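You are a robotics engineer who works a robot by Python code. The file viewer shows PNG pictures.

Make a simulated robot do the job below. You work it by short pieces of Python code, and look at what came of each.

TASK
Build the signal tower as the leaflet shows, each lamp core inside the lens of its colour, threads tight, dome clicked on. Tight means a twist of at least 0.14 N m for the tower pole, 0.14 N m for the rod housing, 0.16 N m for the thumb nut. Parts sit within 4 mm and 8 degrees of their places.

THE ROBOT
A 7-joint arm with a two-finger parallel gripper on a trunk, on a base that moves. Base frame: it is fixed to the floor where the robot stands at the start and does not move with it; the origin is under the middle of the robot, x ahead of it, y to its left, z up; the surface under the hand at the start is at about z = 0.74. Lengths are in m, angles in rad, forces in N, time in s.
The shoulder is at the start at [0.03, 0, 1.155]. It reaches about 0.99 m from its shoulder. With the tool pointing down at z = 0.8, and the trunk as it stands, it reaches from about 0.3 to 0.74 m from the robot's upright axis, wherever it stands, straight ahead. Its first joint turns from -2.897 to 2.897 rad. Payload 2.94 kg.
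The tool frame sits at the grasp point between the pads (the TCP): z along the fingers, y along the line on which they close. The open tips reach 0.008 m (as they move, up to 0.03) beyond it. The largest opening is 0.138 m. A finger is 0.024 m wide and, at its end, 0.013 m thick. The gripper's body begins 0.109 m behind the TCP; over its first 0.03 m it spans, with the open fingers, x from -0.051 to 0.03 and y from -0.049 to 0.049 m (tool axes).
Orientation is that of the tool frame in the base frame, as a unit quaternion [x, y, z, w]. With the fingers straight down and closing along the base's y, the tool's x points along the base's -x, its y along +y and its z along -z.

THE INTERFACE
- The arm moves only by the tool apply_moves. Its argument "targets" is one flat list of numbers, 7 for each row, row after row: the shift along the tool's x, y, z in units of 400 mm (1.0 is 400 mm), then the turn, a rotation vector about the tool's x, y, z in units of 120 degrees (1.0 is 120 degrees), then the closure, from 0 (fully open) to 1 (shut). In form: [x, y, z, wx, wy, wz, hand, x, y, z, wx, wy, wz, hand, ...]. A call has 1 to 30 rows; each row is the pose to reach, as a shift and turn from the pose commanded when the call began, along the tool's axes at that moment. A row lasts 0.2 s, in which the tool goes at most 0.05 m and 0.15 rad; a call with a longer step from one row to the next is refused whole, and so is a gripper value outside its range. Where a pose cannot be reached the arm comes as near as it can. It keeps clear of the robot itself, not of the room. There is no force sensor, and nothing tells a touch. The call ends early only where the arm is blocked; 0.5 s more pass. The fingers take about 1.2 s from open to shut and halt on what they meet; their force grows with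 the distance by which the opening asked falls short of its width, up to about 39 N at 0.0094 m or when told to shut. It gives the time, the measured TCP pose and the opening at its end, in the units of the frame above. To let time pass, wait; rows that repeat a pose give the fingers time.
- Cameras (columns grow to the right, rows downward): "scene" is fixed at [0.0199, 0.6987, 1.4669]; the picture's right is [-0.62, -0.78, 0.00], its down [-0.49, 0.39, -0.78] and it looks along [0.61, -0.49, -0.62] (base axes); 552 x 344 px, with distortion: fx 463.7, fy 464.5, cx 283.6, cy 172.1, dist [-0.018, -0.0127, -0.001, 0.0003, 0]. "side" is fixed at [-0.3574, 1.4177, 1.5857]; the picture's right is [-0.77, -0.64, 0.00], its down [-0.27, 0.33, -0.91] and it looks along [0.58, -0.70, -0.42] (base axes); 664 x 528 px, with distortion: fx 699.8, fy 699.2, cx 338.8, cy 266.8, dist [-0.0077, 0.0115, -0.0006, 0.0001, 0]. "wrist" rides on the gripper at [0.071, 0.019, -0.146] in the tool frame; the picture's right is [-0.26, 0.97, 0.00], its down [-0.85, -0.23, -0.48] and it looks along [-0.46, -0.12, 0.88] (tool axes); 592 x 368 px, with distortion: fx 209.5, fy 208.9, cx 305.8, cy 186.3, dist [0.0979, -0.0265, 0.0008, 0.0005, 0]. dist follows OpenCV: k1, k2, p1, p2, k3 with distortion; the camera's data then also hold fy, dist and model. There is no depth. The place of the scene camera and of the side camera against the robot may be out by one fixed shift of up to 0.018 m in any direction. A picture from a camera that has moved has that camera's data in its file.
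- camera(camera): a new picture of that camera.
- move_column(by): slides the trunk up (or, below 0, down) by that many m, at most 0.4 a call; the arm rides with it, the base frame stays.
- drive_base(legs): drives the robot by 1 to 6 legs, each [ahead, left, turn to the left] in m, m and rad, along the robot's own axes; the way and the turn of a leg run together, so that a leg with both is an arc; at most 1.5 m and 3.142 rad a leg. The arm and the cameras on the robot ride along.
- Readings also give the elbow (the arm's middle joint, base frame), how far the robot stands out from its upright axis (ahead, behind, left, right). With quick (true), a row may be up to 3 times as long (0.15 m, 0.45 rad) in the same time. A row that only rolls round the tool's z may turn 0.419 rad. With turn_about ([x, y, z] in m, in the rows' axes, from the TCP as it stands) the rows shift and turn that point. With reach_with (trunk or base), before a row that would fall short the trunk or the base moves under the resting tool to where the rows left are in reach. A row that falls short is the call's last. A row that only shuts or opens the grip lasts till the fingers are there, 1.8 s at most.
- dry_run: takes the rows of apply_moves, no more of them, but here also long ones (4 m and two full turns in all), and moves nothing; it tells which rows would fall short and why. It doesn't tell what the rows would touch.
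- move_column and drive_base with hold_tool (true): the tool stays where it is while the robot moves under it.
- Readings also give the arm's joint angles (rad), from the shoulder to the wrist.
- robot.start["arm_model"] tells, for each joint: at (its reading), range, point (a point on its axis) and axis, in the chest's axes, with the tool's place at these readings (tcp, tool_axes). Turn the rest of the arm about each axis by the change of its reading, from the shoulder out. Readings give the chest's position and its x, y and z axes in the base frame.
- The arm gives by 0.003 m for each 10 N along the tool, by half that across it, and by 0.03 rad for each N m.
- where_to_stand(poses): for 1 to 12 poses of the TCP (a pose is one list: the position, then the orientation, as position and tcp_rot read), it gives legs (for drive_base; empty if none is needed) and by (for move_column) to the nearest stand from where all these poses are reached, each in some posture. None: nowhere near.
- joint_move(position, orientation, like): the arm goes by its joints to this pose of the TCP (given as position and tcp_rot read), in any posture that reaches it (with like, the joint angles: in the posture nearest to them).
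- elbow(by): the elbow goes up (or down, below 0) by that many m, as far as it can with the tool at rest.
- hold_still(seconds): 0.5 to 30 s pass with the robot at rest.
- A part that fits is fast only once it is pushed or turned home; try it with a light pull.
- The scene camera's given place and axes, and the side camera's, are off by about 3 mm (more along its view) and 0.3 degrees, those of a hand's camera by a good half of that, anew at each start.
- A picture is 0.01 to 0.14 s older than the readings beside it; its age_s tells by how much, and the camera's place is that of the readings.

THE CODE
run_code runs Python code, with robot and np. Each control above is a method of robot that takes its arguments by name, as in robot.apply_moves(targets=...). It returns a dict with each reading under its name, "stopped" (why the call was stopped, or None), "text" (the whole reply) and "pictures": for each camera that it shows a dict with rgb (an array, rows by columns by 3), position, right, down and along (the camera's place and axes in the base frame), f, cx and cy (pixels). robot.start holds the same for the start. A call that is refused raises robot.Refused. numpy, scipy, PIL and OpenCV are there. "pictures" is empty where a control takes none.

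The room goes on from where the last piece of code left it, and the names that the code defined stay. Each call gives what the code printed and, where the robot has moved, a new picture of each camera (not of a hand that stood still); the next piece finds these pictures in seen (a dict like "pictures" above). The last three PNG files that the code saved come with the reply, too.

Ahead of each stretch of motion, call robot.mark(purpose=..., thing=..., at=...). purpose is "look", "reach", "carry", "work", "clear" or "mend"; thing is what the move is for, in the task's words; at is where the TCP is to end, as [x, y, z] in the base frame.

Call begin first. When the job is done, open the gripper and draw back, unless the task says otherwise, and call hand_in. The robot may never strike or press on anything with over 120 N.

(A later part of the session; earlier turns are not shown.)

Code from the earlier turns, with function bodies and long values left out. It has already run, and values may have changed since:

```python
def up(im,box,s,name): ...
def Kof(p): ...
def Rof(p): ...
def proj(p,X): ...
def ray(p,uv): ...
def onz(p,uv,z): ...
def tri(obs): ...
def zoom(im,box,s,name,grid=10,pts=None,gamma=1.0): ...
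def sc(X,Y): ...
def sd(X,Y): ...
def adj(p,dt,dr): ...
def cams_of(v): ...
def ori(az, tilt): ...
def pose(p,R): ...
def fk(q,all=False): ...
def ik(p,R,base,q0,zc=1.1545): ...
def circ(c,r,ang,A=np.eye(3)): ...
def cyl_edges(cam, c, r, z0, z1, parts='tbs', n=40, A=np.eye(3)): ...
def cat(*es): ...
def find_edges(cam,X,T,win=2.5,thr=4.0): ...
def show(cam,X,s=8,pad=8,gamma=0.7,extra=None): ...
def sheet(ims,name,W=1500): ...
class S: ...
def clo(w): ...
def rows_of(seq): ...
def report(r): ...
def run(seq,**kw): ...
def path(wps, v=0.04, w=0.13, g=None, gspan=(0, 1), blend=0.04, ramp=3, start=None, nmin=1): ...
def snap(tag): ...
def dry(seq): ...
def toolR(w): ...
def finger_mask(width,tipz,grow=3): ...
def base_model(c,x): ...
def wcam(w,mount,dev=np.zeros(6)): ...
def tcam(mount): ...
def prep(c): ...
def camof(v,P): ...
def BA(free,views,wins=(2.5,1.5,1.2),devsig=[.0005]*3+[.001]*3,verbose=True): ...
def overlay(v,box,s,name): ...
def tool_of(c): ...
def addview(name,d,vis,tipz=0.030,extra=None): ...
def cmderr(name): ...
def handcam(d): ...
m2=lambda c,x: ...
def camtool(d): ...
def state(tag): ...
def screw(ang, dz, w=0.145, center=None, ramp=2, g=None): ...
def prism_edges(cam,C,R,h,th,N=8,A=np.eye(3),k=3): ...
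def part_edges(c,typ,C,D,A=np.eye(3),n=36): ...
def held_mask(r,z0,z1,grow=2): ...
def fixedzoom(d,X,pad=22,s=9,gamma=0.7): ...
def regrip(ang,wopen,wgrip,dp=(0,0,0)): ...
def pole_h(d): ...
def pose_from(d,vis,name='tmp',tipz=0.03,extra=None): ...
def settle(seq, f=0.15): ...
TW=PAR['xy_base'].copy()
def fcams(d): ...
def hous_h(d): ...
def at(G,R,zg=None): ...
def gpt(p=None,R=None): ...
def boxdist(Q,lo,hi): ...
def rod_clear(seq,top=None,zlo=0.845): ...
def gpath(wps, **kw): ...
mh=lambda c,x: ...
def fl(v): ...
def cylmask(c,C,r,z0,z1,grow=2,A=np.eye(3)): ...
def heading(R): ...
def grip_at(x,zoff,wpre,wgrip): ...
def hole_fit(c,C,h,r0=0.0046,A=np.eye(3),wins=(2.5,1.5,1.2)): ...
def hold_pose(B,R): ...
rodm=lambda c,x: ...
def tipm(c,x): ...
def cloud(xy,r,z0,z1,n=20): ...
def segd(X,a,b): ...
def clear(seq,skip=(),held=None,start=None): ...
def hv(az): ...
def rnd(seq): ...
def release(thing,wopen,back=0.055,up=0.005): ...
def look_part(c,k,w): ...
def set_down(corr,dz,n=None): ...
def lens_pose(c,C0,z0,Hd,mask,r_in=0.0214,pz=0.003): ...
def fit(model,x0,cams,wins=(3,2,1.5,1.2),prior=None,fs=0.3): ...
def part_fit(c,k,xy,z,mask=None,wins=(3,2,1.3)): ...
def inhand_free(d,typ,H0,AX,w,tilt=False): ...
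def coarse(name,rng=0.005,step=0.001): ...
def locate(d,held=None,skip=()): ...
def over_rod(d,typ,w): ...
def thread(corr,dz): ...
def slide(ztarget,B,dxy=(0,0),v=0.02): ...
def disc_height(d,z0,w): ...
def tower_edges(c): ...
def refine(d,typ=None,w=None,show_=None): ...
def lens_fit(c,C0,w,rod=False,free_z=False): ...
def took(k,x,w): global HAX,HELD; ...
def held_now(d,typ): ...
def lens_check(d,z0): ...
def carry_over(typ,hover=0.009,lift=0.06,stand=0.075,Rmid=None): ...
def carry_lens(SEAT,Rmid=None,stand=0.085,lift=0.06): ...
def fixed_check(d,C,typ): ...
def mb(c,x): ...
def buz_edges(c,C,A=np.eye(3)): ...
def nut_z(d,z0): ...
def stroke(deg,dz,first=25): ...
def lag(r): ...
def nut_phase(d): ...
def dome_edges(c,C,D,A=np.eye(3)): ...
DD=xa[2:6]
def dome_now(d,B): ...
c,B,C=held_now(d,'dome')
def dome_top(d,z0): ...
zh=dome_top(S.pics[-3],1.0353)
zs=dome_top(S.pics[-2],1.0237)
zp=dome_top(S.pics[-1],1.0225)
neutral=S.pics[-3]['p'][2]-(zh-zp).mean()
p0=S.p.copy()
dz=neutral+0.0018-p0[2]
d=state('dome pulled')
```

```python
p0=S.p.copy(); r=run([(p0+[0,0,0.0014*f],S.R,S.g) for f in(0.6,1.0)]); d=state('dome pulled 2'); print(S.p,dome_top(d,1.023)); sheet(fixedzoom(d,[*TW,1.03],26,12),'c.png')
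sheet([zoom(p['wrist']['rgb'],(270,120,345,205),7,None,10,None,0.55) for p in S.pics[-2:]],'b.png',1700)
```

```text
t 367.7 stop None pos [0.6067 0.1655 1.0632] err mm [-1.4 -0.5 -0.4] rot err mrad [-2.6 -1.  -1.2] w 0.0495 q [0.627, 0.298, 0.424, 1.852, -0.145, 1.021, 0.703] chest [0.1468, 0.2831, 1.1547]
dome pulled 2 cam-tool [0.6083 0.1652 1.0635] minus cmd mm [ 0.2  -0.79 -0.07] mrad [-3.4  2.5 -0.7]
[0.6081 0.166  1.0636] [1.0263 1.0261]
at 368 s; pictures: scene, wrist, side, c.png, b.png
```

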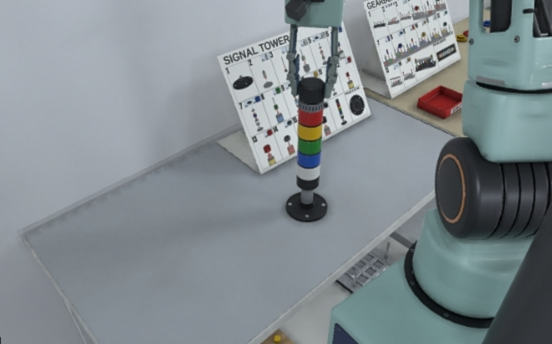

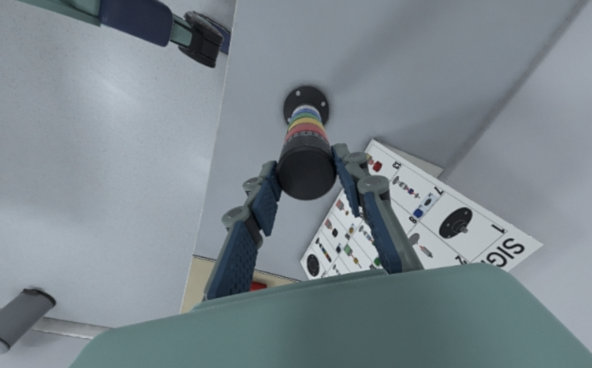

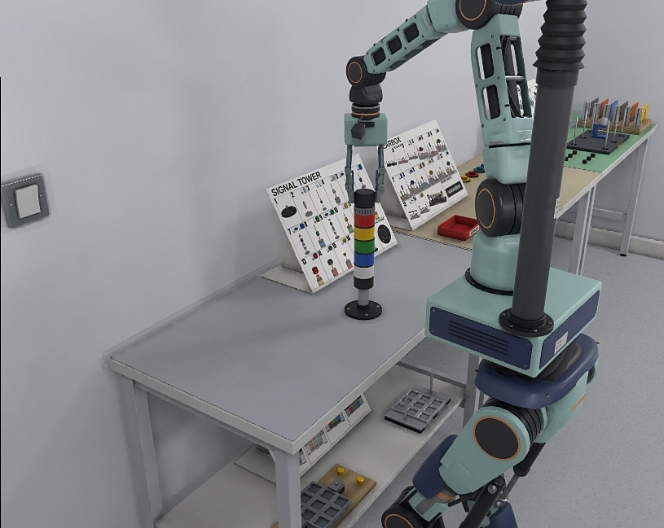

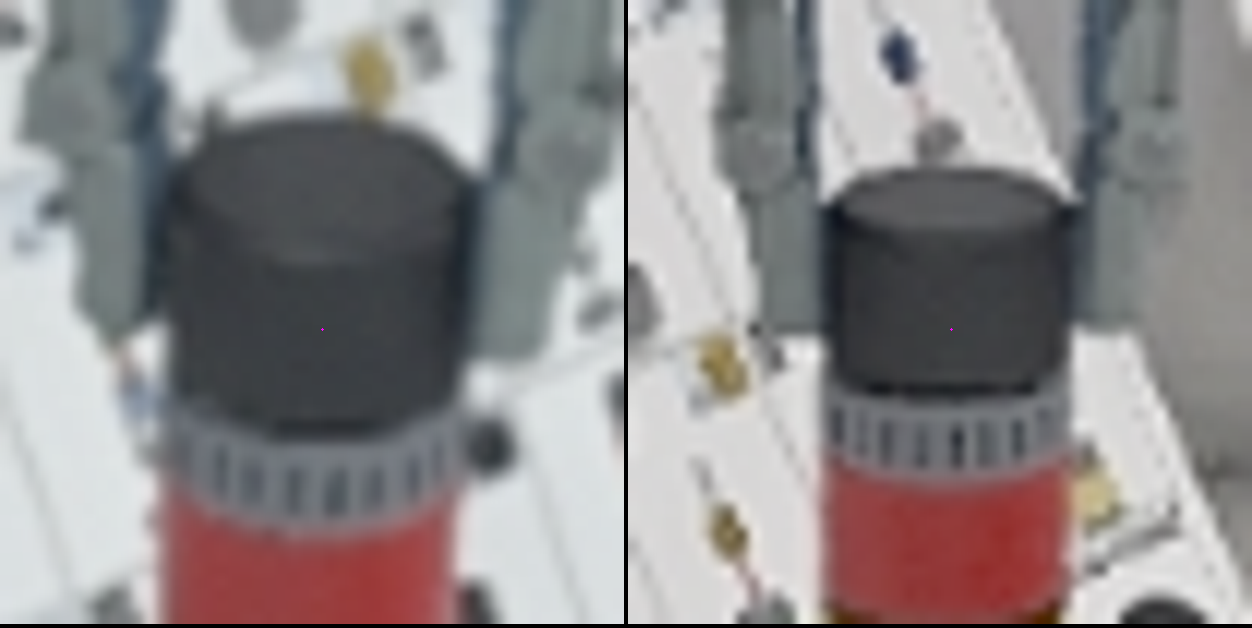

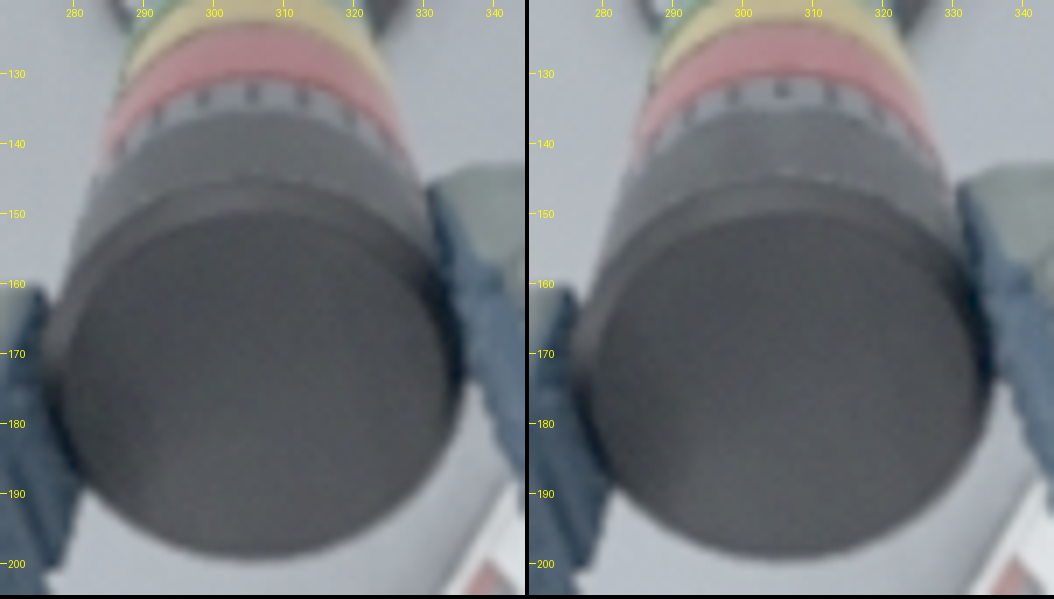

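```python
p0=S.p.copy(); NEU=1.0603; robot.mark(purpose='mend',thing='dome',at=fl(np.r_[p0[:2],NEU]))
up=[(np.r_[p0[:2],z],S.R,S.g) for z in(1.0665,1.0705,1.0725,1.0728)]
r=run(up); d=state('dome lifted'); print(dome_top(d,1.035))
robot.mark(purpose='work',thing='dome',at=fl(np.r_[p0[:2],NEU]))
r=run([(np.r_[p0[:2],z],S.R,S.g) for z in(1.0705,1.0665,1.0625,1.059,1.0555,1.0525,1.0503,1.0495)]); d=state('dome pressed 2'); print(S.p,dome_top(d,1.023)); sheet(fixedzoom(d,[*TW,1.03],26,12),'c.png')
sheet([zoom(p['wrist']['rgb'],(270,120,345,205),7,None,10,None,0.55) for p in S.pics[-2:]],'b.png',1700)
```

```text
t 368.7 stop None pos [0.6066 0.1639 1.0725] err mm [-1.5 -2.1 -0.3] rot err mrad [-2.6 -1.  -1.2] w 0.0495 q [0.627, 0.286, 0.424, 1.838, -0.138, 1.047, 0.698] chest [0.1467, 0.2832, 1.1546]
dome lifted cam-tool [0.6081 0.166  1.0719] minus cmd mm [-0.01  0.09 -0.87] mrad [-1.6  2.3  0.1]
[1.0354 1.0354]
t 370.4 stop None pos [0.6077 0.1638 1.0593] err mm [-0.4 -2.2  9.8] rot err mrad [-7.9 -3.   1.4] w 0.0495 q [0.616, 0.305, 0.415, 1.855, -0.154, 1.007, 0.71] chest [0.1449, 0.2855, 1.1544]
dome pressed 2 cam-tool [0.6072 0.1654 1.0596] minus cmd mm [-0.91 -0.57 10.08] mrad [-8.1 -1.3 -0.2]
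[0.6081 0.166  1.0495] [1.023  1.0229]
at 370 s; pictures: scene, wrist, side, c.png, b.png
```

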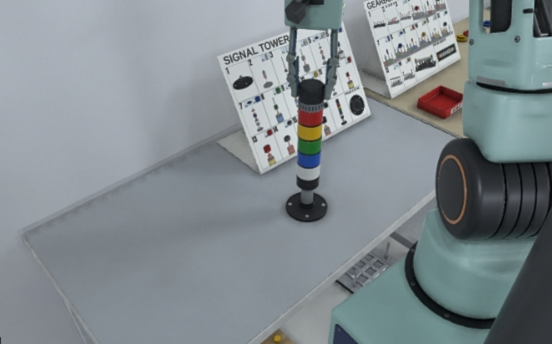

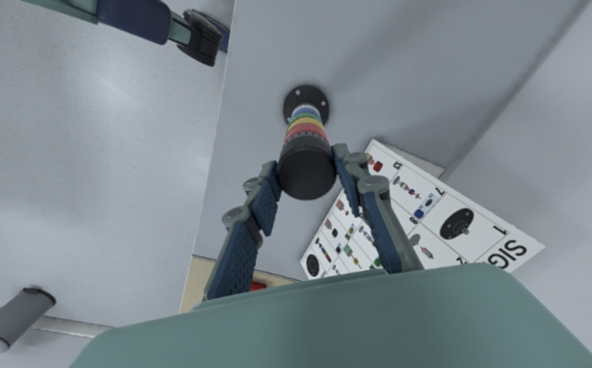

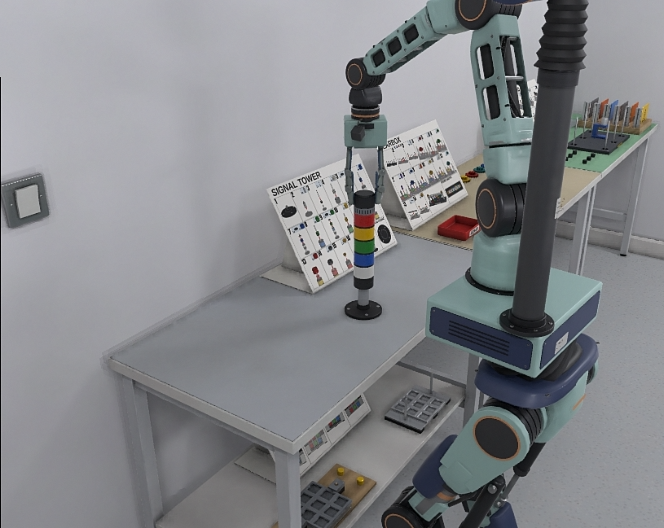

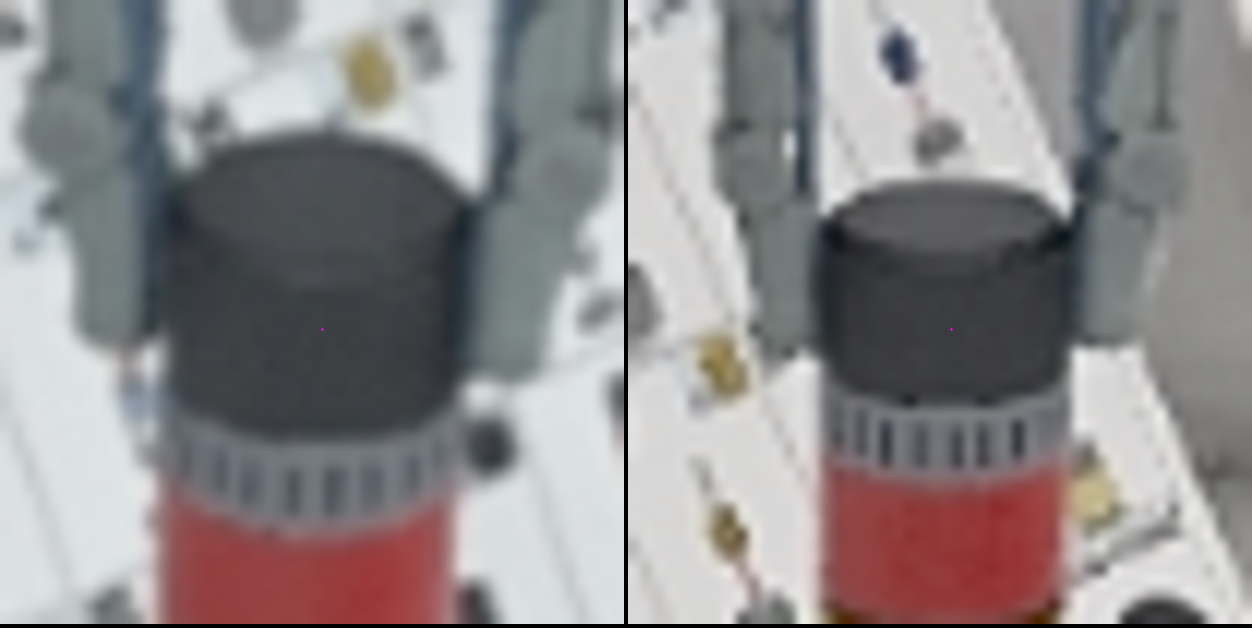

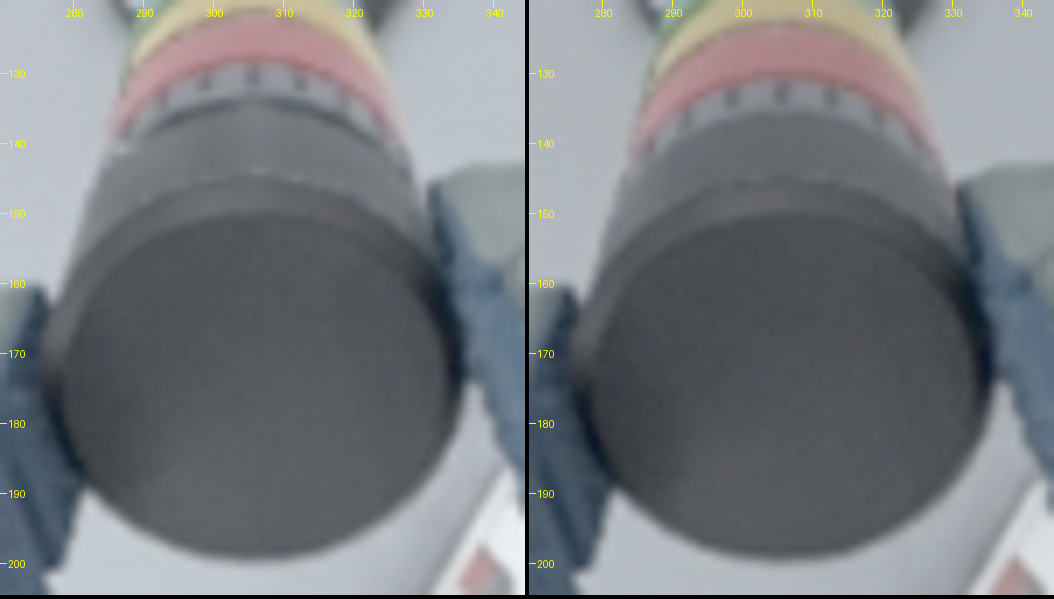

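```python
r=run([(np.r_[p0[:2],z],S.R,S.g) for z in(1.052,1.0555,1.0585,1.0605,1.0615,1.0618)]); d=state('dome pulled 3'); print(S.p,dome_top(d,1.023))
import time; time.sleep(0.5); d2=state('dome pulled 3b'); print(dome_top(d2,1.023)); sheet(fixedzoom(d2,[*TW,1.03],26,12),'c.png')
```

```text
t 371.7 stop None pos [0.6074 0.1638 1.0594] err mm [-0.7 -2.2 -2.4] rot err mrad [-7.1 -1.2 -1.2] w 0.0495 q [0.618, 0.3, 0.414, 1.859, -0.148, 1.009, 0.705] chest [0.1476, 0.2847, 1.1537]
dome pulled 3 cam-tool [0.6074 0.1654 1.0587] minus cmd mm [-0.69 -0.59 -3.09] mrad [-6.5  0.5 -2. ]
[0.6081 0.166  1.0618] [1.0229 1.0229]
dome pulled 3b cam-tool [0.6074 0.1654 1.0587] minus cmd mm [-0.69 -0.59 -3.09] mrad [-6.5  0.5 -2. ]
[1.0229 1.0229]
at 372 s; pictures: scene, wrist, side, c.png
```

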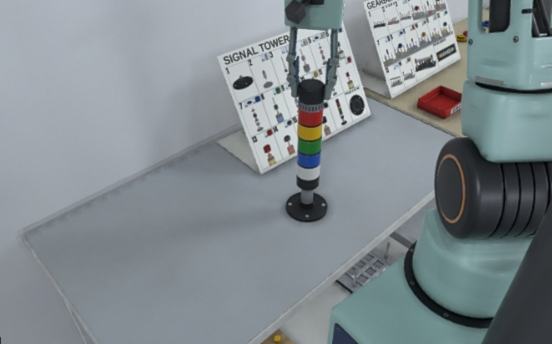

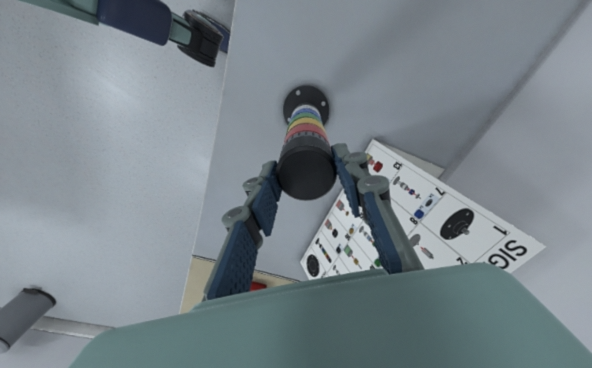

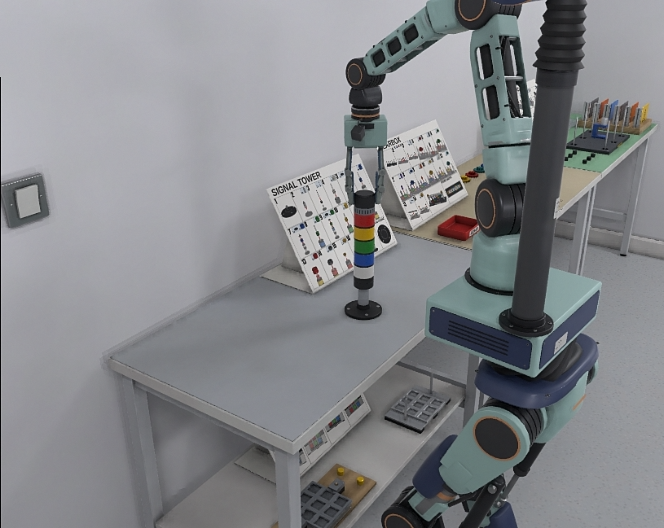

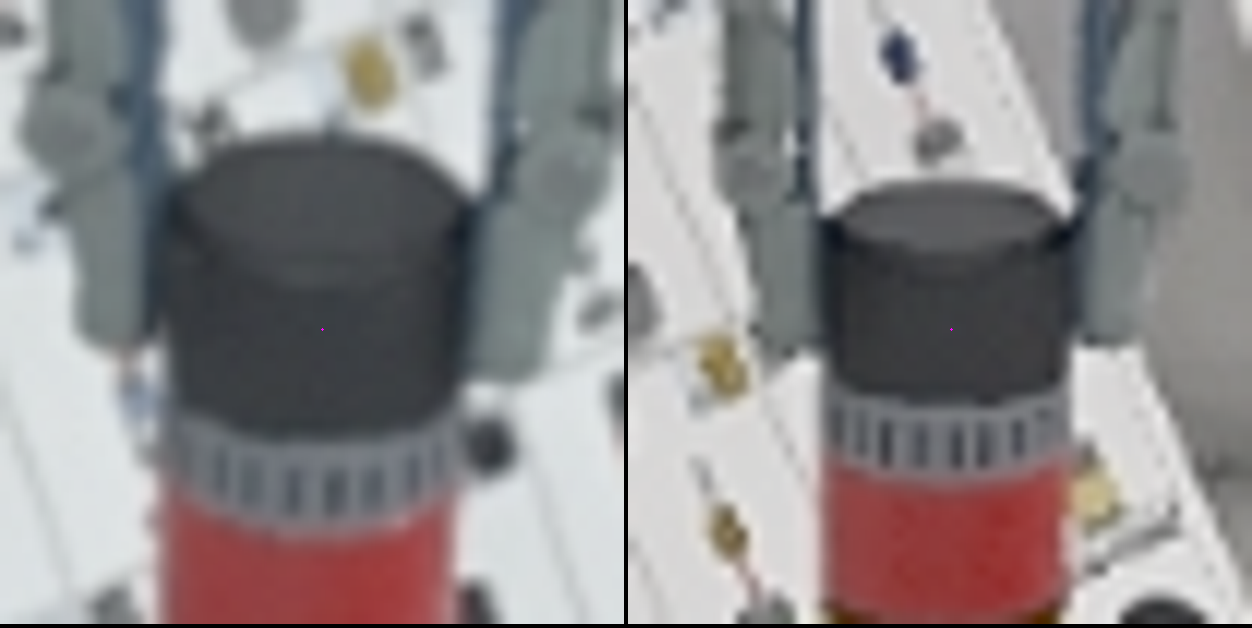

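```python
f=heading(S.R)[0]; pn=np.r_[S.p[:2],1.0601]; pe=pn-0.12*f+[0,0,0.075]
robot.mark(purpose='clear',thing='dome',at=fl(pe))
r=run([(pn,S.R,S.g),(pn,S.R,clo(0.075))]); st=(S.p,S.R,S.g)
r=run(settle(path([(pn-0.035*f+[0,0,0.035],S.R),(pe,S.R)],start=st,v=0.035,ramp=2,blend=0.03),0.1))
d=state('final'); print(dome_top(d,1.023))
S.top=1.053; RINGS=[0.8403,0.8706,0.8746,0.9042,0.9083,0.9383,0.9423,0.9723,0.9763,1.0061,1.0222]; TOPF=(0.0219,1.0535)
c=locate(d); c=refine(d)
ims=[]
for kk in [c]+fcams(d):
    X=np.vstack([cyl_edges(kk,[*TW,z],.0248,0,0,'b',8)[0] for z in RINGS]+[np.array([[*TW,0.72],[TW[0]-.05,TW[1]-.05,0.74],[TW[0]+.05,TW[1]+.05,0.74],[*TW,1.07]])])
    ims.append(show(kk,X,5 if kk is c else 6,10,0.75))
sheet(ims,'a.png',1700)
for z in RINGS:
    o=[]
    for kk in fcams(d):
        xx,inf=fit(lambda c,x: cyl_edges(c,np.r_[TW,x[0]],.0248,0,0,'b',40),[z],[kk],wins=(1.0,0.8),prior=[.002]); o.append(round((xx[0]-z)*1e3,1))
    print(z,o)
```

```text
t 372.6 stop None pos [0.6076 0.164  1.0598] err mm [-0.5 -2.  -0.3] rot err mrad [-7.1 -1.2 -1.2] w 0.0747 q [0.616, 0.3, 0.414, 1.857, -0.148, 1.011, 0.705] chest [0.1474, 0.2848, 1.1538]
t 375.3 stop None pos [0.5259 0.2532 1.1354] err mm [-2.8 -2.8  0.3] rot err mrad [-3.6  1.6 -3. ] w 0.0747 q [-0.04, -0.051, -0.119, 2.032, -0.01, 1.162, 0.773] chest [0.1475, 0.2848, 1.1535]
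final cam-tool [0.5277 0.2565 1.1354] minus cmd mm [-1.    0.55  0.32] mrad [-2.4  1.  -0.4]
[1.023 1.023]
edges 109 median px 0.13 w122 tool [0.5277 0.2551 1.1347] minus cmd mm [-0.97 -0.88 -0.38] mrad [-3.4  1.1 -0.9]
refined: n 308 med 0.19 w122 tool [0.5273 0.2551 1.1349] minus cmd mm [-1.46 -0.9  -0.24] mrad [-3.2  0.  -1. ]
0.8403 [np.float64(-0.1), np.float64(0.2)]
0.8706 [np.float64(0.5), np.float64(-0.2)]
0.8746 [np.float64(2.1), np.float64(1.3)]
0.9042 [np.float64(0.3), np.float64(-0.0)]
0.9083 [np.float64(0.4), np.float64(0.9)]
0.9383 [np.float64(0.2), np.float64(-0.5)]
0.9423 [np.float64(1.2), np.float64(0.8)]
0.9723 [np.float64(0.5), np.float64(-0.1)]
0.9763 [np.float64(1.7), np.float64(1.1)]
1.0061 [np.float64(0.4), np.float64(0.2)]
1.0222 [np.float64(1.6), np.float64(0.8)]
at 375 s; pictures: scene, wrist, side, a.png
```

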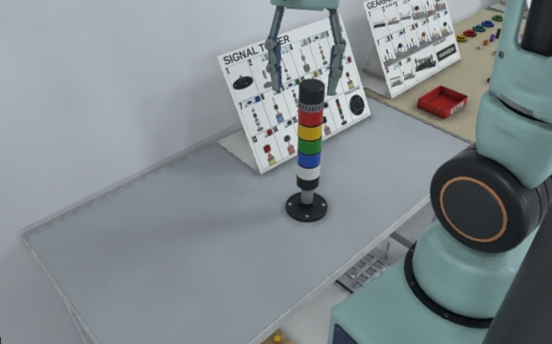

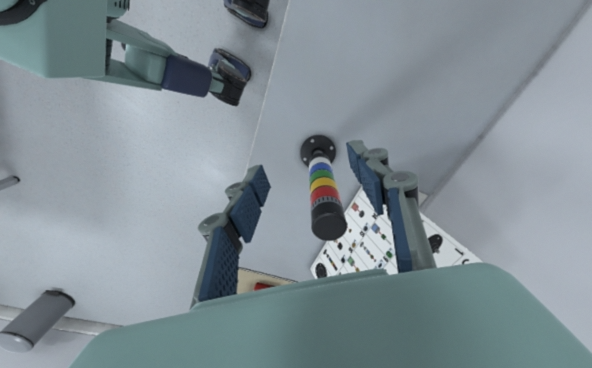

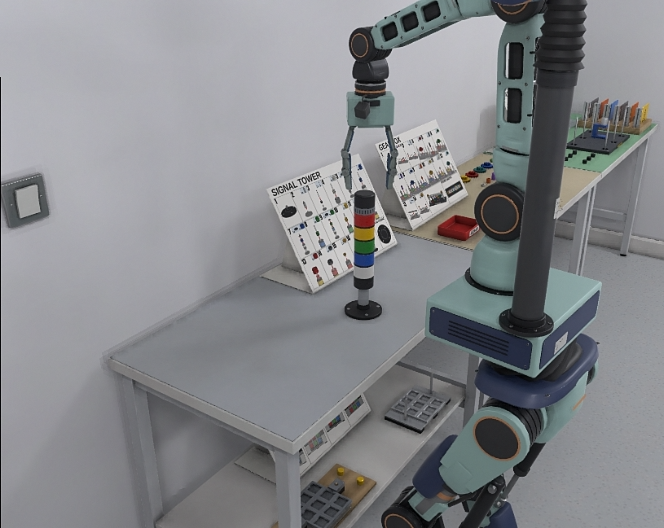

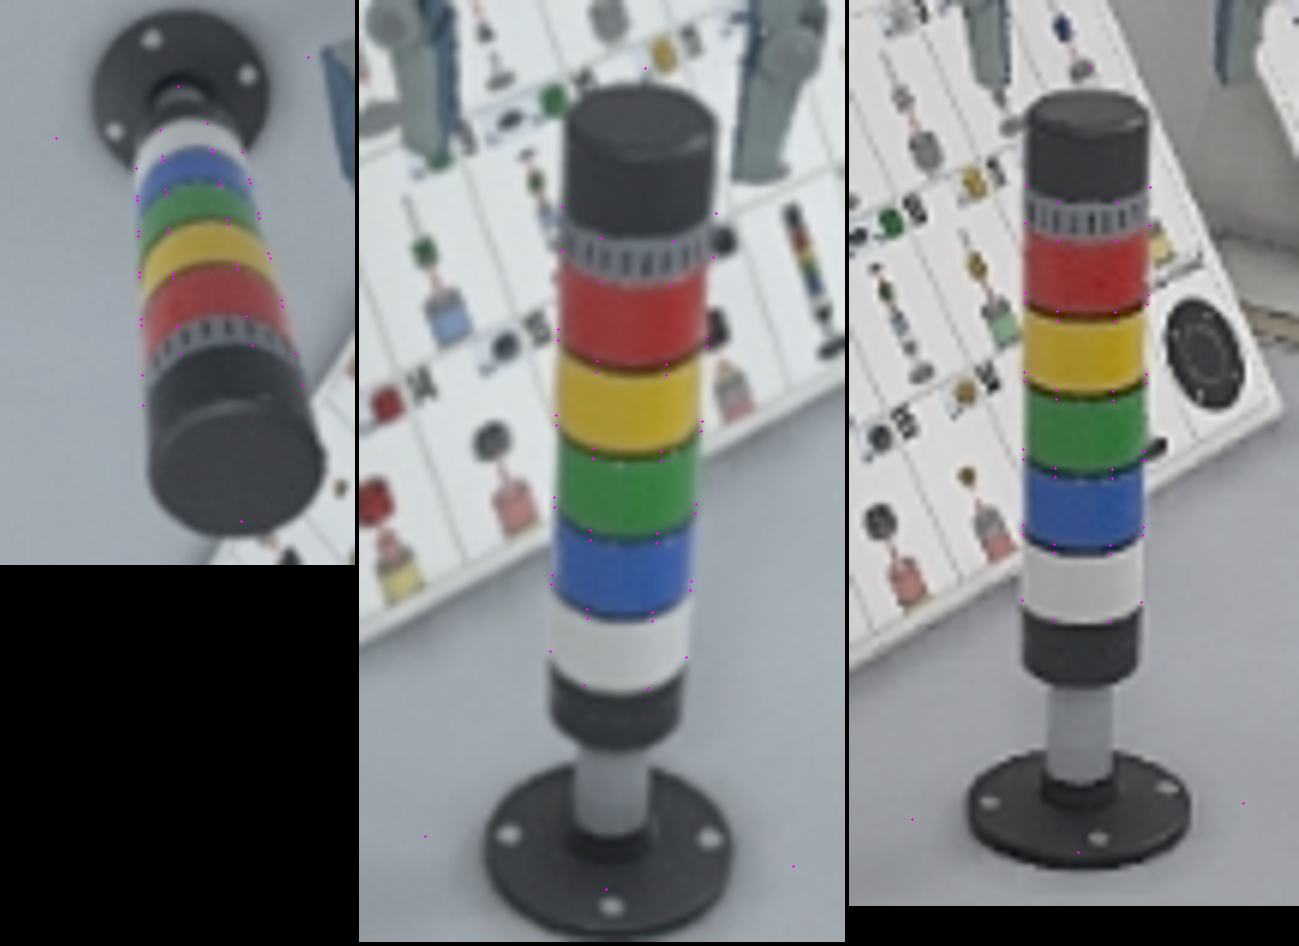

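Request:
hand_in()

```text
Handed in.
```

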